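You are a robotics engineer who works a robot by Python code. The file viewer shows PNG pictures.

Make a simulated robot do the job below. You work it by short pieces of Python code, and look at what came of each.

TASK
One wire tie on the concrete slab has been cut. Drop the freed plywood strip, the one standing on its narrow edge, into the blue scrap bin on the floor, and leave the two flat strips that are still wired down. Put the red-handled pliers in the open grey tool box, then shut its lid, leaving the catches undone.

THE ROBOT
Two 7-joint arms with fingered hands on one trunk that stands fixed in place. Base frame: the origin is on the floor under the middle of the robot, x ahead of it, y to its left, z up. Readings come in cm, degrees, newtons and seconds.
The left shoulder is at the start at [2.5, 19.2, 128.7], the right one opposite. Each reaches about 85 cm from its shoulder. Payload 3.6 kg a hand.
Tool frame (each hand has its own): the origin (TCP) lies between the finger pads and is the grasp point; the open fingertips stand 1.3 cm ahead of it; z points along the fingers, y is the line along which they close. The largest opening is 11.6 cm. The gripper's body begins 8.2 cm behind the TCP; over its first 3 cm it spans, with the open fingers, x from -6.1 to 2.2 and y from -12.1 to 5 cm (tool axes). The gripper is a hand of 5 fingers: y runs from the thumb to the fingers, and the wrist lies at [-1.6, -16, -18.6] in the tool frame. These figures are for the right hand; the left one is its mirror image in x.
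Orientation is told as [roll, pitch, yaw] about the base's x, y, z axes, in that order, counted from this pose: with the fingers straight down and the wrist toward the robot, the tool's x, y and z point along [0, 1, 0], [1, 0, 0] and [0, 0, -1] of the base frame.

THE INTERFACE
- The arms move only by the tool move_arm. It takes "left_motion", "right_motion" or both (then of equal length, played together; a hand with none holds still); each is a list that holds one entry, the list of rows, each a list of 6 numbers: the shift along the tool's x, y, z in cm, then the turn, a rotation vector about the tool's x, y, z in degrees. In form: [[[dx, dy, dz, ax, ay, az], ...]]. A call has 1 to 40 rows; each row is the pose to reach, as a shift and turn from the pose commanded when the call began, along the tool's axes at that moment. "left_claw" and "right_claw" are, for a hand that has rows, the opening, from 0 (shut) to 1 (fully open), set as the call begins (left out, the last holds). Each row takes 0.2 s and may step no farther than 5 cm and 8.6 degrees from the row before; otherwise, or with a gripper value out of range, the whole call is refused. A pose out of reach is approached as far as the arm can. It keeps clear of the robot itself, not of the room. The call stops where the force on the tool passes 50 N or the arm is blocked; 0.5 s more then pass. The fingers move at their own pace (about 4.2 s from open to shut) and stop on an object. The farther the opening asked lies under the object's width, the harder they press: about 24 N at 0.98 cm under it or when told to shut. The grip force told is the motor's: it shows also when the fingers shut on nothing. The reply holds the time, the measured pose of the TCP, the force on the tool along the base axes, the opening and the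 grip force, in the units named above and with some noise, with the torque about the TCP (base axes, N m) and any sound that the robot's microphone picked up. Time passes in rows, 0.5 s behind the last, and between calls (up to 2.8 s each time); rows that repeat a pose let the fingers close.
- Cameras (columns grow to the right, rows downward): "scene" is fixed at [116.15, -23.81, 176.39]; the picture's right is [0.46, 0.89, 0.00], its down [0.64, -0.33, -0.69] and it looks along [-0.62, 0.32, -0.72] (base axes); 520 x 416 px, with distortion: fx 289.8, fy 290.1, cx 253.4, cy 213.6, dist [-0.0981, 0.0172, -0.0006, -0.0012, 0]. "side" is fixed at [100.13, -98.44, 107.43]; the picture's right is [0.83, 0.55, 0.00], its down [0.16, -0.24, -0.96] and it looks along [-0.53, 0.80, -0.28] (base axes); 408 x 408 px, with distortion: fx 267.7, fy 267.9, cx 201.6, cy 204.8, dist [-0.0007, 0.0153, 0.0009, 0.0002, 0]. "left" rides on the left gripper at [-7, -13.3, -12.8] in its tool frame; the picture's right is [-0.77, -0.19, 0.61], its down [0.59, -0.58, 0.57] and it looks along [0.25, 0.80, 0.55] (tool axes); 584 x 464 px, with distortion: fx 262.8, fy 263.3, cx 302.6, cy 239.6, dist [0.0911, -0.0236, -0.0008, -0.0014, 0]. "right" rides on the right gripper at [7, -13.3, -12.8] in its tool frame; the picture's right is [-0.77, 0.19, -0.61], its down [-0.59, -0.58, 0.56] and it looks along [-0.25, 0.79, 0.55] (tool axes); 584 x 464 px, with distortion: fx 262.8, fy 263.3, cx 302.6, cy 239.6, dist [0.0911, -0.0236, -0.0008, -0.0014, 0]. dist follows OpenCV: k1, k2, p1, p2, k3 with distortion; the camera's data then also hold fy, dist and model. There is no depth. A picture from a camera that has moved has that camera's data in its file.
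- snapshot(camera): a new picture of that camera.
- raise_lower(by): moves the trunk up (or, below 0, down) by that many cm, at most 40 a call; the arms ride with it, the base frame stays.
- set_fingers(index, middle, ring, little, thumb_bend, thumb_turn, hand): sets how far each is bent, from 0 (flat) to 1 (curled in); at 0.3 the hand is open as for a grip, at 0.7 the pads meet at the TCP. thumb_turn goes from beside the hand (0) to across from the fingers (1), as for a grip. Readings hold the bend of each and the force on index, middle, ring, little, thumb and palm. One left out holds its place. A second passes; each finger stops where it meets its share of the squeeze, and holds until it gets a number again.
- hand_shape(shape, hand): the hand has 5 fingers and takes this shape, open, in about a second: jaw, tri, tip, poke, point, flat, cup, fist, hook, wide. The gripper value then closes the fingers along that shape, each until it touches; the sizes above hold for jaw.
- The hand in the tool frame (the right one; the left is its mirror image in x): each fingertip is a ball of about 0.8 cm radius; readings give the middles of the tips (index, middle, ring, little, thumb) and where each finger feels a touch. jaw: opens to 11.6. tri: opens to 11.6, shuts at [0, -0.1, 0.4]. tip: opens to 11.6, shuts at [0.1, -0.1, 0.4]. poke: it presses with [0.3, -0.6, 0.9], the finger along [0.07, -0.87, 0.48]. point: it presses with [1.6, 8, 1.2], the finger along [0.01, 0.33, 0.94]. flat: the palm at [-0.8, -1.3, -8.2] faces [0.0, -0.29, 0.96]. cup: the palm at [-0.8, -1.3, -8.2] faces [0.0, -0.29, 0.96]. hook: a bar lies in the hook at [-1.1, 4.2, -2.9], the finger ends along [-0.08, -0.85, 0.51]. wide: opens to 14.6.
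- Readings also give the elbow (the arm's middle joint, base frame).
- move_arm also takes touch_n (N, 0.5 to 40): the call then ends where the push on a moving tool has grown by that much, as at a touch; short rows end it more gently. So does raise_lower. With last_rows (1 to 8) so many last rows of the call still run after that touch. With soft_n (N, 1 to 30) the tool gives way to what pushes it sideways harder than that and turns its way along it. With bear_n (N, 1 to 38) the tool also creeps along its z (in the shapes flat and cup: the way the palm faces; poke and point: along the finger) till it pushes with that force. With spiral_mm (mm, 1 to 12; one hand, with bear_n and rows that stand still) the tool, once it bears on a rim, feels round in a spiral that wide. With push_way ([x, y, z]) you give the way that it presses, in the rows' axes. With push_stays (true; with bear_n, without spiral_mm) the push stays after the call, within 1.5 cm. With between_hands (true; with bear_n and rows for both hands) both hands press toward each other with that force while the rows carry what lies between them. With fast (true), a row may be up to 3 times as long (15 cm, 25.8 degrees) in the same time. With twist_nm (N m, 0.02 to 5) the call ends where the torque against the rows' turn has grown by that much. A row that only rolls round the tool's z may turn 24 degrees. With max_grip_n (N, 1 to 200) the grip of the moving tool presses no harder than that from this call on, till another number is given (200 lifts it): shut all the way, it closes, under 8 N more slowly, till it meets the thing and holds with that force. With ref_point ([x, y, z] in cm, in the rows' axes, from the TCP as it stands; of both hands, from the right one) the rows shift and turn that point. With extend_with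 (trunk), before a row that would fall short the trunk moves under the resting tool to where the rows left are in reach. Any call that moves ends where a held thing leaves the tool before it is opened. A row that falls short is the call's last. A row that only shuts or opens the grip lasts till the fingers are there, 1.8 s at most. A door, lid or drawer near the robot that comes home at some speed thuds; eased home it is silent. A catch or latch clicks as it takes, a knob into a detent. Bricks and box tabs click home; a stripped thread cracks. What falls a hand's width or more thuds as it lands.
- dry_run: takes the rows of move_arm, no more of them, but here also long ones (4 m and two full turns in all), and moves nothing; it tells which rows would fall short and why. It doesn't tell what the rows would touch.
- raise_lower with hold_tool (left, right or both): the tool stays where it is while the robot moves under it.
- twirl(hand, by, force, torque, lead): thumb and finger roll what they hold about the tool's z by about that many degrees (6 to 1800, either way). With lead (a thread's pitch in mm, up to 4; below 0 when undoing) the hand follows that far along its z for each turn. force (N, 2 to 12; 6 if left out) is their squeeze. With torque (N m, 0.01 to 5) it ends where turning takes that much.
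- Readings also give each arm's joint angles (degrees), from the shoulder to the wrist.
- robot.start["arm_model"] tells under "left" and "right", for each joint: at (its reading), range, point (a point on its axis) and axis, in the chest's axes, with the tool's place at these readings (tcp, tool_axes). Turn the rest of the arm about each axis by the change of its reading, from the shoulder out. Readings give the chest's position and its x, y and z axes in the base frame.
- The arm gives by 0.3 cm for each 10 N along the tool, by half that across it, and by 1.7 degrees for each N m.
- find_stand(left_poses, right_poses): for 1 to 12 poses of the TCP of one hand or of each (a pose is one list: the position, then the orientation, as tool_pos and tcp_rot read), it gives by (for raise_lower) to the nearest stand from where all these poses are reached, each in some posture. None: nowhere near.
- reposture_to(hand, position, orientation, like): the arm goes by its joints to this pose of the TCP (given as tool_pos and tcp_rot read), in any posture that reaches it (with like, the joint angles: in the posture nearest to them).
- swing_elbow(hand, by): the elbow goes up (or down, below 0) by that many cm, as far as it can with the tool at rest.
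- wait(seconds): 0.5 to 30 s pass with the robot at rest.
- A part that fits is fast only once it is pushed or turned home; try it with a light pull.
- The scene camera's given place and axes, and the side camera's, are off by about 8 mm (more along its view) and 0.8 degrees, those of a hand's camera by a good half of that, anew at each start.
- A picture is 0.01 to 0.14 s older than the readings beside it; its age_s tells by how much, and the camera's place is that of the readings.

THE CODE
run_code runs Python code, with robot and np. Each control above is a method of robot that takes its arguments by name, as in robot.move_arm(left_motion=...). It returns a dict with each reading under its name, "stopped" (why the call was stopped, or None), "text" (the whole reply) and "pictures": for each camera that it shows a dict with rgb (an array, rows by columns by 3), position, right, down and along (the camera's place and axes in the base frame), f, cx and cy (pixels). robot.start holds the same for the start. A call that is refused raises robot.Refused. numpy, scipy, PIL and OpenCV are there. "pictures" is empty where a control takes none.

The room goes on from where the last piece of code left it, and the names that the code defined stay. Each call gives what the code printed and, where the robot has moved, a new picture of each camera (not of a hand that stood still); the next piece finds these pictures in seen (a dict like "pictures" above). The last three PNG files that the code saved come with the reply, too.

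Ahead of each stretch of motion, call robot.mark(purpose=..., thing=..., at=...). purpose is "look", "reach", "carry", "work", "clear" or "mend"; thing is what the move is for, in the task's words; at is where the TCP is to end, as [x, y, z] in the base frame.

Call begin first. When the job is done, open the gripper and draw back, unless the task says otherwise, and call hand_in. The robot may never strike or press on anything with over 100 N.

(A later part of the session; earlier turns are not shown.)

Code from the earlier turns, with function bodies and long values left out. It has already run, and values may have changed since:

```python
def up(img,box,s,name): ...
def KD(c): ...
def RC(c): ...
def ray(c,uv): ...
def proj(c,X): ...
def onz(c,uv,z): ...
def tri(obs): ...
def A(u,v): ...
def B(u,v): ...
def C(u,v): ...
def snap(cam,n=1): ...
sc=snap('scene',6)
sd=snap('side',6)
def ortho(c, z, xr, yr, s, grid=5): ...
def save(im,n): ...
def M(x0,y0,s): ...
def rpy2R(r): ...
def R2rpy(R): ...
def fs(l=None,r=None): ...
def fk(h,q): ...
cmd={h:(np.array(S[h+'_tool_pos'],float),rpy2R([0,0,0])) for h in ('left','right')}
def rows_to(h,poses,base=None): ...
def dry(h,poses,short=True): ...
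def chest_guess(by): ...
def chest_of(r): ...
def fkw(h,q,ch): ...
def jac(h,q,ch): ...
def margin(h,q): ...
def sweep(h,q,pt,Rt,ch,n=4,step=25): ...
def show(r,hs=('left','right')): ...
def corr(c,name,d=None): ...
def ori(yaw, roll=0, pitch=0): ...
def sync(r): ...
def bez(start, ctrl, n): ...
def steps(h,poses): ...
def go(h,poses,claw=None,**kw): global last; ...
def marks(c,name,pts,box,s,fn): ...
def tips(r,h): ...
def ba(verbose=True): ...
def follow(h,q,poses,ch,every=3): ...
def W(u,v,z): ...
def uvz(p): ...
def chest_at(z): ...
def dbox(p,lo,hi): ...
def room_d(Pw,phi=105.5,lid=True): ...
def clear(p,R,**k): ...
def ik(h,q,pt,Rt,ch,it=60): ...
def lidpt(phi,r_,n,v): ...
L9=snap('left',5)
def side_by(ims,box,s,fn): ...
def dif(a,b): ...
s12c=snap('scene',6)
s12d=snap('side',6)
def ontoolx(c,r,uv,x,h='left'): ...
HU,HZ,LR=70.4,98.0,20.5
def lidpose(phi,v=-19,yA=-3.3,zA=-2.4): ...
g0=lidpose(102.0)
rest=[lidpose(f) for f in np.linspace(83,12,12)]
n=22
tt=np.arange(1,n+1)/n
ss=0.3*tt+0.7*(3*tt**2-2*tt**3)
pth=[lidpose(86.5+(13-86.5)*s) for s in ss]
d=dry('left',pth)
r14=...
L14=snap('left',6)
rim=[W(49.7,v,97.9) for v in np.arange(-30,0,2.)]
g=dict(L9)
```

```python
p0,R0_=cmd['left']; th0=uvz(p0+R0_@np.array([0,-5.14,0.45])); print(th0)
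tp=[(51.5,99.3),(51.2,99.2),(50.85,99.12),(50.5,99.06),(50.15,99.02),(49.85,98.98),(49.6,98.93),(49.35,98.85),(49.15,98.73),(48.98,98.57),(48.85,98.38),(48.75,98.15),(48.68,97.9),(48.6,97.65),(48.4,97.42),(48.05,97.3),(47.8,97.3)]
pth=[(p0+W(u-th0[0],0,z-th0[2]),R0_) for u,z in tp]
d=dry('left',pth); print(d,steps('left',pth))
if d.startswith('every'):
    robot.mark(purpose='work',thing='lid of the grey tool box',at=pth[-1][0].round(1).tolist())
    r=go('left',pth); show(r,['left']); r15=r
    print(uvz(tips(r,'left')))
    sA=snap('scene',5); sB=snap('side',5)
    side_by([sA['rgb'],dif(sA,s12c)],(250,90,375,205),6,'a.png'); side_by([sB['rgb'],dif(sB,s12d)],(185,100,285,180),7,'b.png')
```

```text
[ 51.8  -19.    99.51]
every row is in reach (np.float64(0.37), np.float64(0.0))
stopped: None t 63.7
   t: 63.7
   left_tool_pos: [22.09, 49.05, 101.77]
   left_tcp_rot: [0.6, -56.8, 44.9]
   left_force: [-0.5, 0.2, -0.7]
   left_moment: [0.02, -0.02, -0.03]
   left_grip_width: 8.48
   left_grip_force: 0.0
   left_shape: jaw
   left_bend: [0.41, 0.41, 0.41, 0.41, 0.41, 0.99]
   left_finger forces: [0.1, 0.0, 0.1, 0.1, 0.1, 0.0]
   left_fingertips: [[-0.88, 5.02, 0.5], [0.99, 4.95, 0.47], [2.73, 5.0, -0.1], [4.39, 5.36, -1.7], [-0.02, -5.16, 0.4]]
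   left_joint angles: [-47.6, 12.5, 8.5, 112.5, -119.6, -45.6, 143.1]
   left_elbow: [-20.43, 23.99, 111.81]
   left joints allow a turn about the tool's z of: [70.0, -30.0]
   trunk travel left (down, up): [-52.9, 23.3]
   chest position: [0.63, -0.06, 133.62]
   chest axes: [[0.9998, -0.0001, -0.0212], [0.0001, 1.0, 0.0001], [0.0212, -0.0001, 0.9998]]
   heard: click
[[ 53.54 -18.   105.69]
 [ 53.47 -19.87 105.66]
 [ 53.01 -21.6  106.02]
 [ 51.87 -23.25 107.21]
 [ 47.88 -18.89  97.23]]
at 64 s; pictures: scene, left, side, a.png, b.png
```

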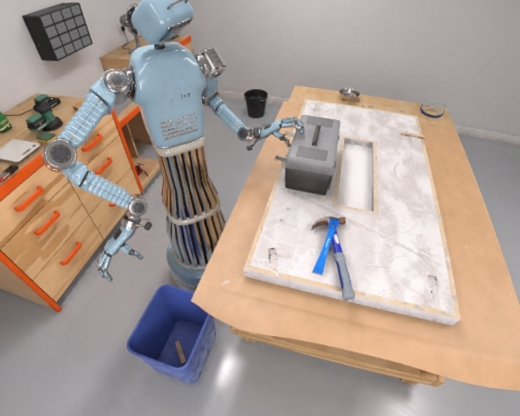

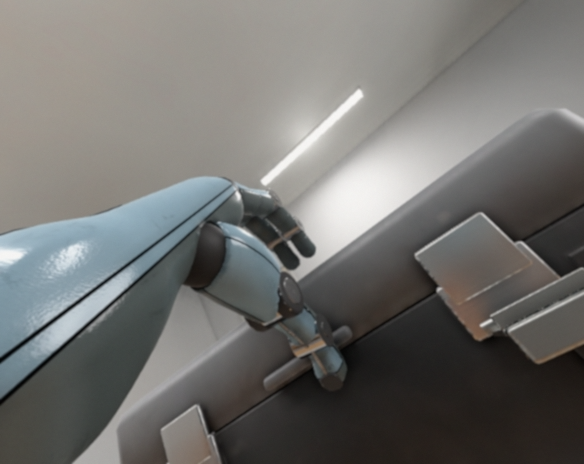

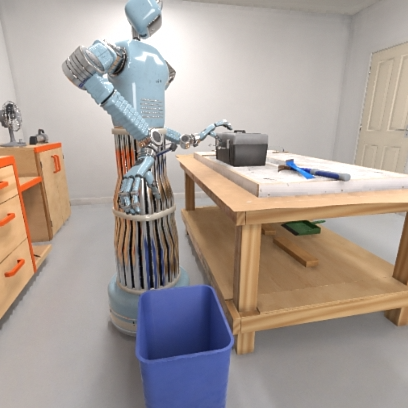

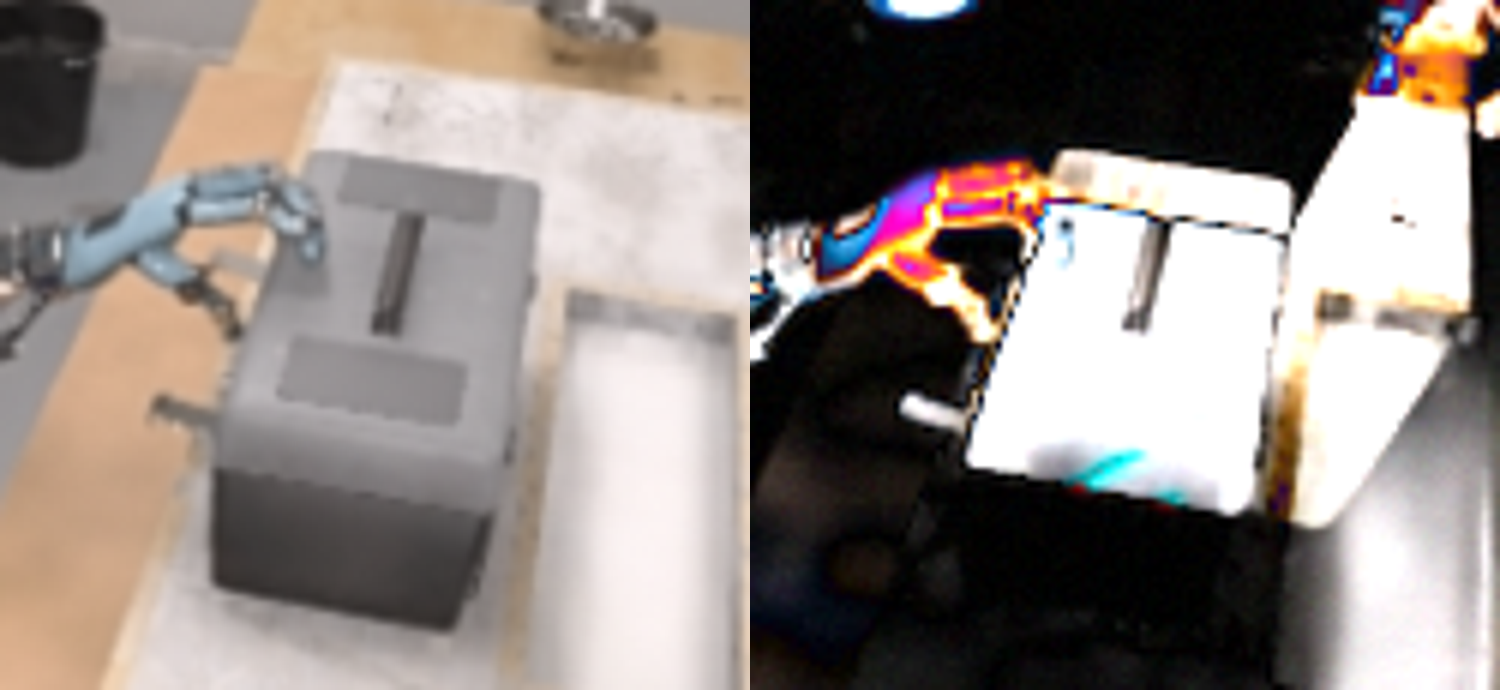

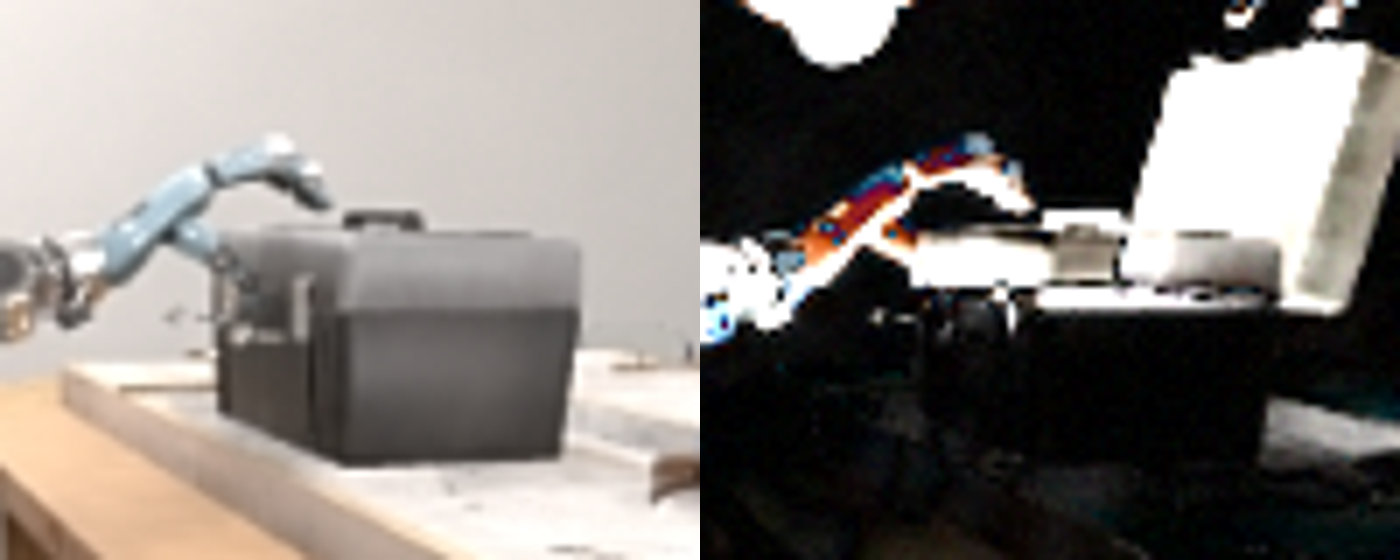

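```python
p0,R0_=cmd['left']
pth=bez(cmd['left'],[(p0+W(-5,0,2),R0_),(p0+W(-8,-5,13),ori(45.2,0,-52))],10)
d=dry('left',pth); print(d,steps('left',pth),[clear(*x,phi=0) for x in pth])
follow('left',r15['left_joint angles'],pth,chest_of(r15),3)
if d.startswith('every'):
    robot.mark(purpose='clear',thing='lid of the grey tool box',at=pth[-1][0].round(1).tolist())
    r=go('left',pth,claw=1.0); show(r); r16=r
    sA=snap('scene',6); sB=snap('side',6)
    side_by([sA['rgb'],dif(sA,sc)],(110,60,490,400),2,'a.png'); side_by([sB['rgb'],dif(sB,sd)],(170,100,290,190),6,'b.png')
    side_by([sA['rgb'],sc['rgb']],(260,100,360,205),7,'c.png')
```

```text
left hand would fall short: row 10 (row 10: joint 1, 4, 6 at its end (1 is at the shoulder); short by 0.4 cm and 0.0 degrees; the last pose is in reach with the trunk moved by 5.0 cm; with extend_with the robot looks for a place from which the rows are in reach) (np.float64(2.46), np.float64(0.83)) [(0.2, 'thtip'), (1.0, 'thtip'), (2.0, 'thtip'), (3.1, 'thtip'), (4.3, 'thtip'), (5.6, 'thtip'), (7.2, 'thtip'), (9.0, 'thtip'), (10.4, 'thtip'), (11.3, 'thtip')]
2 [ 20.  48. 103.] [ -52.   12.    8.  117. -120.  -46.  143.] err 0.0 m 14 elb [-22.  23. 114.] wr [  2.  31. 100.]
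5 [ 17.  47. 108.] [ -63.   11.    9.  129. -117.  -42.  143.] err 0.0 m 3 elb [-26.  21. 118.] wr [ -2.  30. 106.]
8 [ 13.  47. 114.] [ -66.  -10.   27.  140. -142.  -18.  172.] err 1.3 m 0 elb [-24.  11. 118.] wr [ -4.  31. 112.]
9 [ 13.  47. 115.] [ -66.  -10.   28.  142. -140.  -17.  172.] err 2.4 m 0 elb [-25.  11. 118.] wr [ -4.  31. 113.]
at 64 s; pictures: scene, side
```

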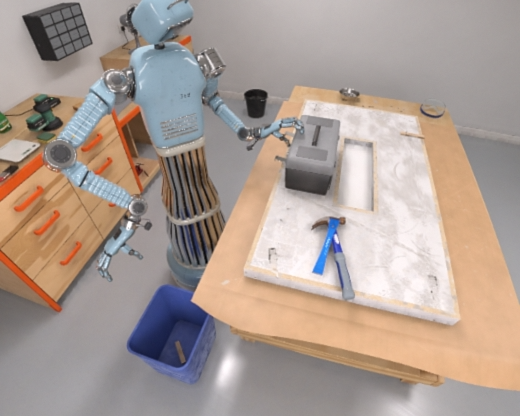

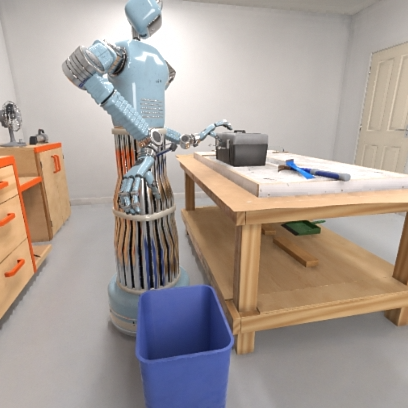

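```python
pth=bez(cmd['left'],[(p0+W(-4.5,0,2),ori(45.2,0,-60)),(p0+W(-4.5,-3,14),ori(45.2,0,-73))],10)
d=dry('left',pth); print(d,steps('left',pth),[clear(*x,phi=0) for x in pth])
follow('left',r15['left_joint angles'],pth,chest_of(r15),3)
if d.startswith('every'):
    robot.mark(purpose='clear',thing='lid of the grey tool box',at=pth[-1][0].round(1).tolist())
    r=go('left',pth,claw=1.0); show(r); r16=r
    sA=snap('scene',6); sB=snap('side',6)
    side_by([sA['rgb'],dif(sA,sc)],(110,60,490,400),2,'a.png'); side_by([sB['rgb'],dif(sB,sd)],(170,100,290,190),6,'b.png')
    side_by([sA['rgb'],sc['rgb']],(260,100,360,205),7,'c.png')
```

```text
every row is in reach (np.float64(2.37), np.float64(2.56)) [(0.1, 'thtip'), (0.7, 'thtip'), (1.5, 'thtip'), (2.2, 'thtip'), (2.7, 'thtip'), (3.4, 'thtip'), (4.7, 'thtip'), (6.4, 'thtip'), (7.9, 'thtip'), (8.8, 'thtip')]
2 [ 20.  48. 103.] [ -51.   12.    7.  115. -122.  -48.  145.] err 0.0 m 15 elb [-22.  23. 113.] wr [ 2. 32. 99.]
5 [ 18.  47. 108.] [ -56.   13.    8.  120. -124.  -53.  147.] err 0.0 m 10 elb [-24.  23. 115.] wr [  0.  31. 102.]
8 [ 17.  48. 115.] [ -59.   14.   12.  126. -125.  -55.  149.] err 0.0 m 7 elb [-25.  23. 117.] wr [ -0.  33. 105.]
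9 [ 17.  48. 116.] [ -60.   14.   13.  127. -124.  -56.  149.] err 0.0 m 6 elb [-25.  23. 118.] wr [ -0.  33. 106.]
stopped: None t 66.0
   t: 66.0
   left_tool_pos: [16.84, 47.84, 115.98]
   left_tcp_rot: [0.5, -73.0, 45.2]
   left_force: [0.0, 0.4, 0.4]
   left_moment: [0.0, 0.0, 0.0]
   left_grip_width: 11.58
   left_grip_force: 0.0
   left_shape: jaw
   left_bend: [0.3, 0.3, 0.3, 0.32, 0.3, 0.98]
   left_finger forces: [0.0, 0.0, 0.1, 0.1, 0.0, 0.0]
   left_fingertips: [[-0.85, 6.46, 0.47], [0.93, 6.58, 0.51], [2.79, 6.63, -0.17], [4.41, 6.47, -1.82], [-0.1, -6.66, 0.46]]
   left_joint angles: [-60.1, 16.5, 10.8, 127.7, -122.1, -57.7, 146.4]
   left_elbow: [-25.12, 24.66, 118.08]
   right_tool_pos: [40.71, -38.98, 83.9]
   right_tcp_rot: [15.0, 5.1, -78.0]
   right_force: [0.5, 0.6, -0.6]
   right_moment: [0.0, 0.01, -0.02]
   right_grip_width: 11.51
   right_grip_force: 0.0
   right_shape: jaw
   right_bend: [0.3, 0.3, 0.3, 0.3, 0.24, 0.97]
   right_finger forces: [0.0, 0.1, 0.1, 0.0, 0.0, 0.0]
   right_fingertips: [[0.89, 6.58, 0.46], [-0.95, 6.48, 0.49], [-2.73, 6.69, -0.1], [-4.41, 6.69, -1.92], [-0.07, -6.62, 0.39]]
   right_joint angles: [49.2, 62.1, -100.2, 102.1, -157.3, 79.9, -11.4]
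   right_elbow: [21.93, -42.92, 124.16]
   left joints allow a turn about the tool's z of: [40.0, -50.0]
   trunk travel left (down, up): [-52.9, 23.3]
   chest position: [0.62, -0.06, 133.64]
   chest axes: [[0.9998, 0.0, -0.0211], [0.0, 1.0, 0.0001], [0.0211, -0.0001, 0.9998]]
at 66 s; pictures: scene, left, side, a.png, b.png, c.png
```

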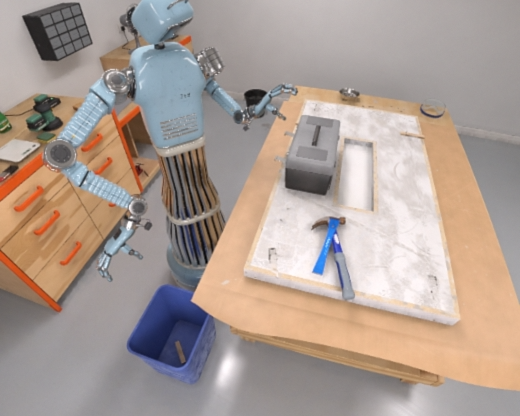

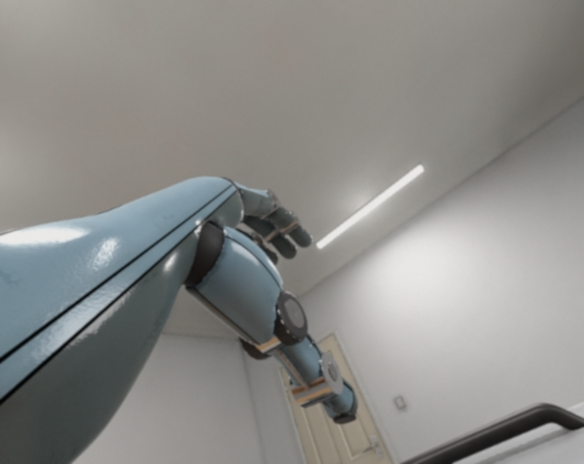

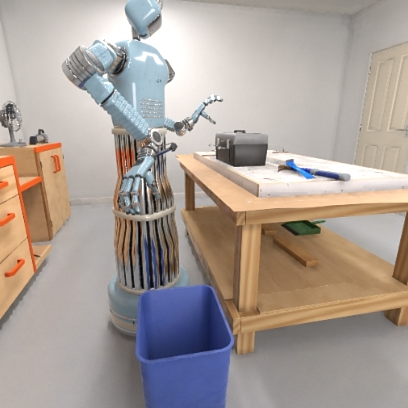

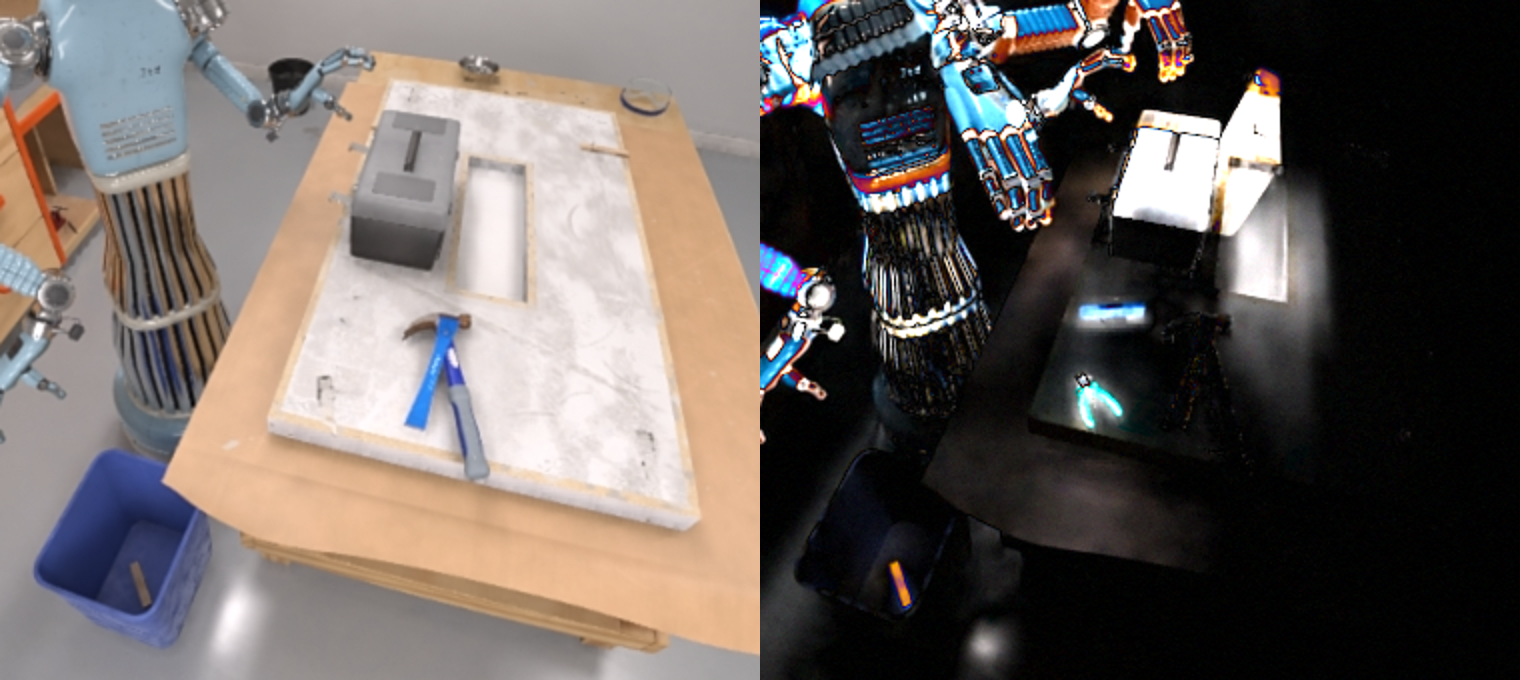

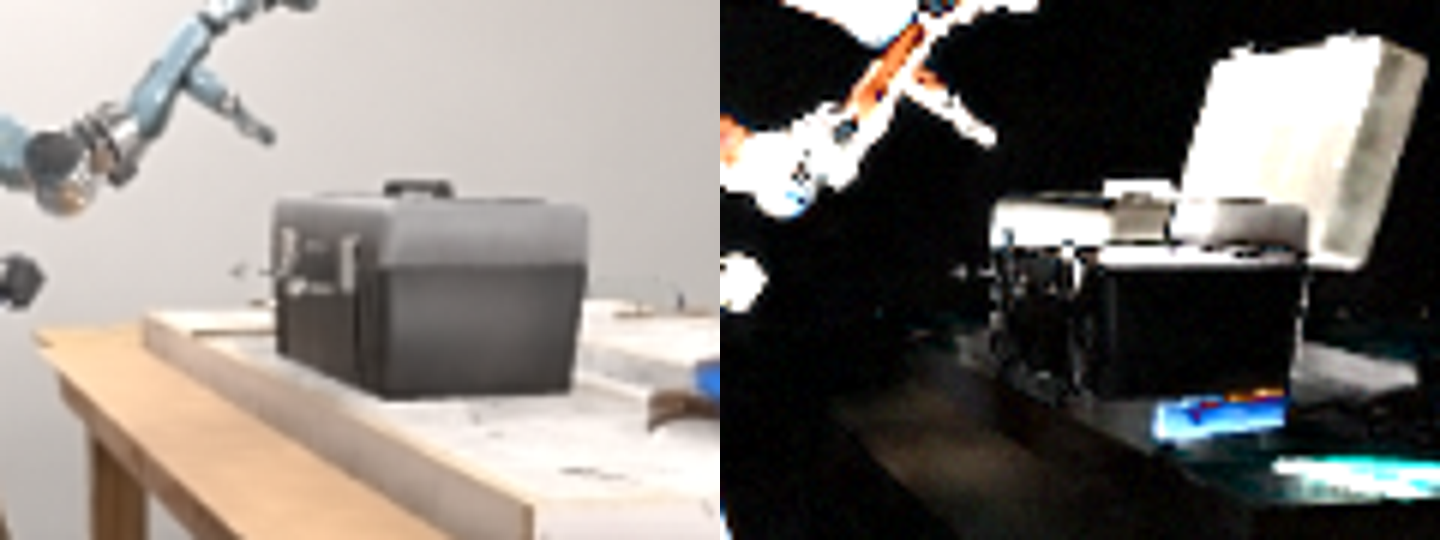

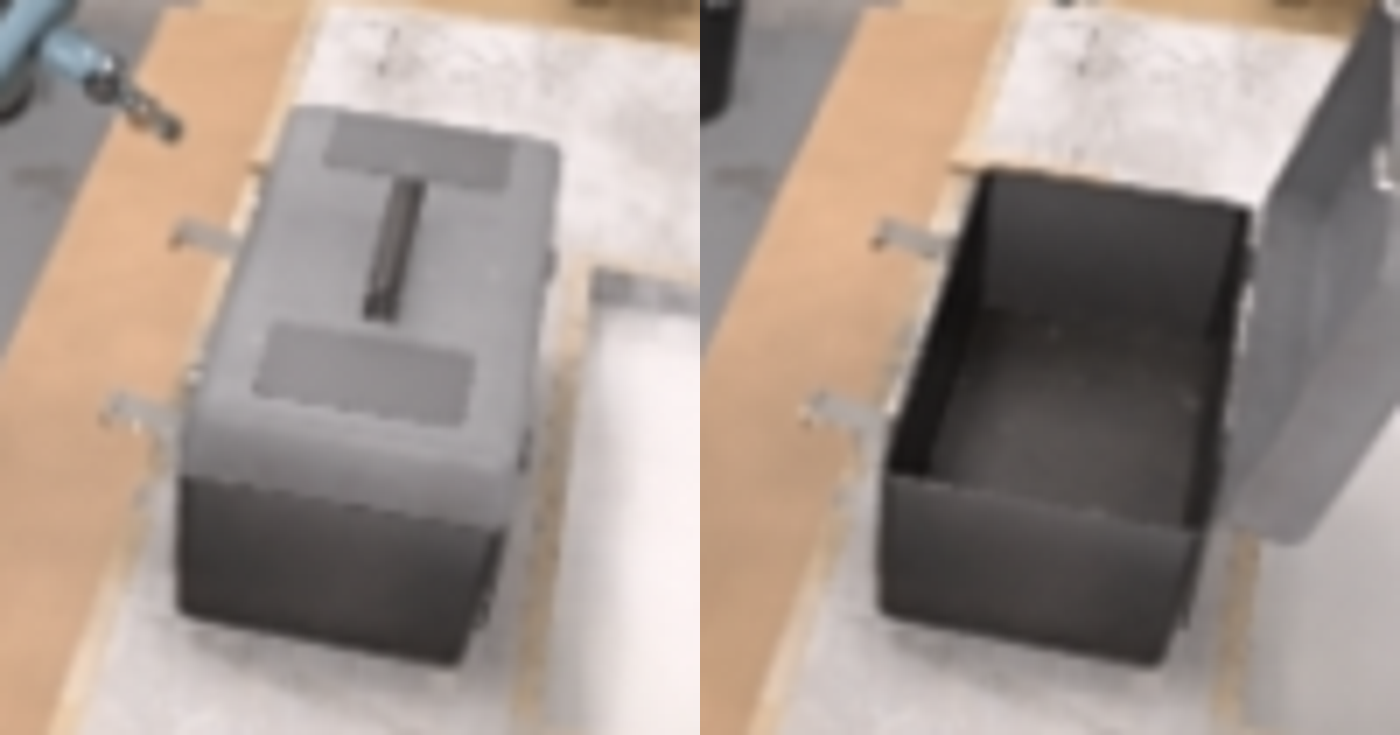

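Request:
hand_in()

```text
Handed in.
```

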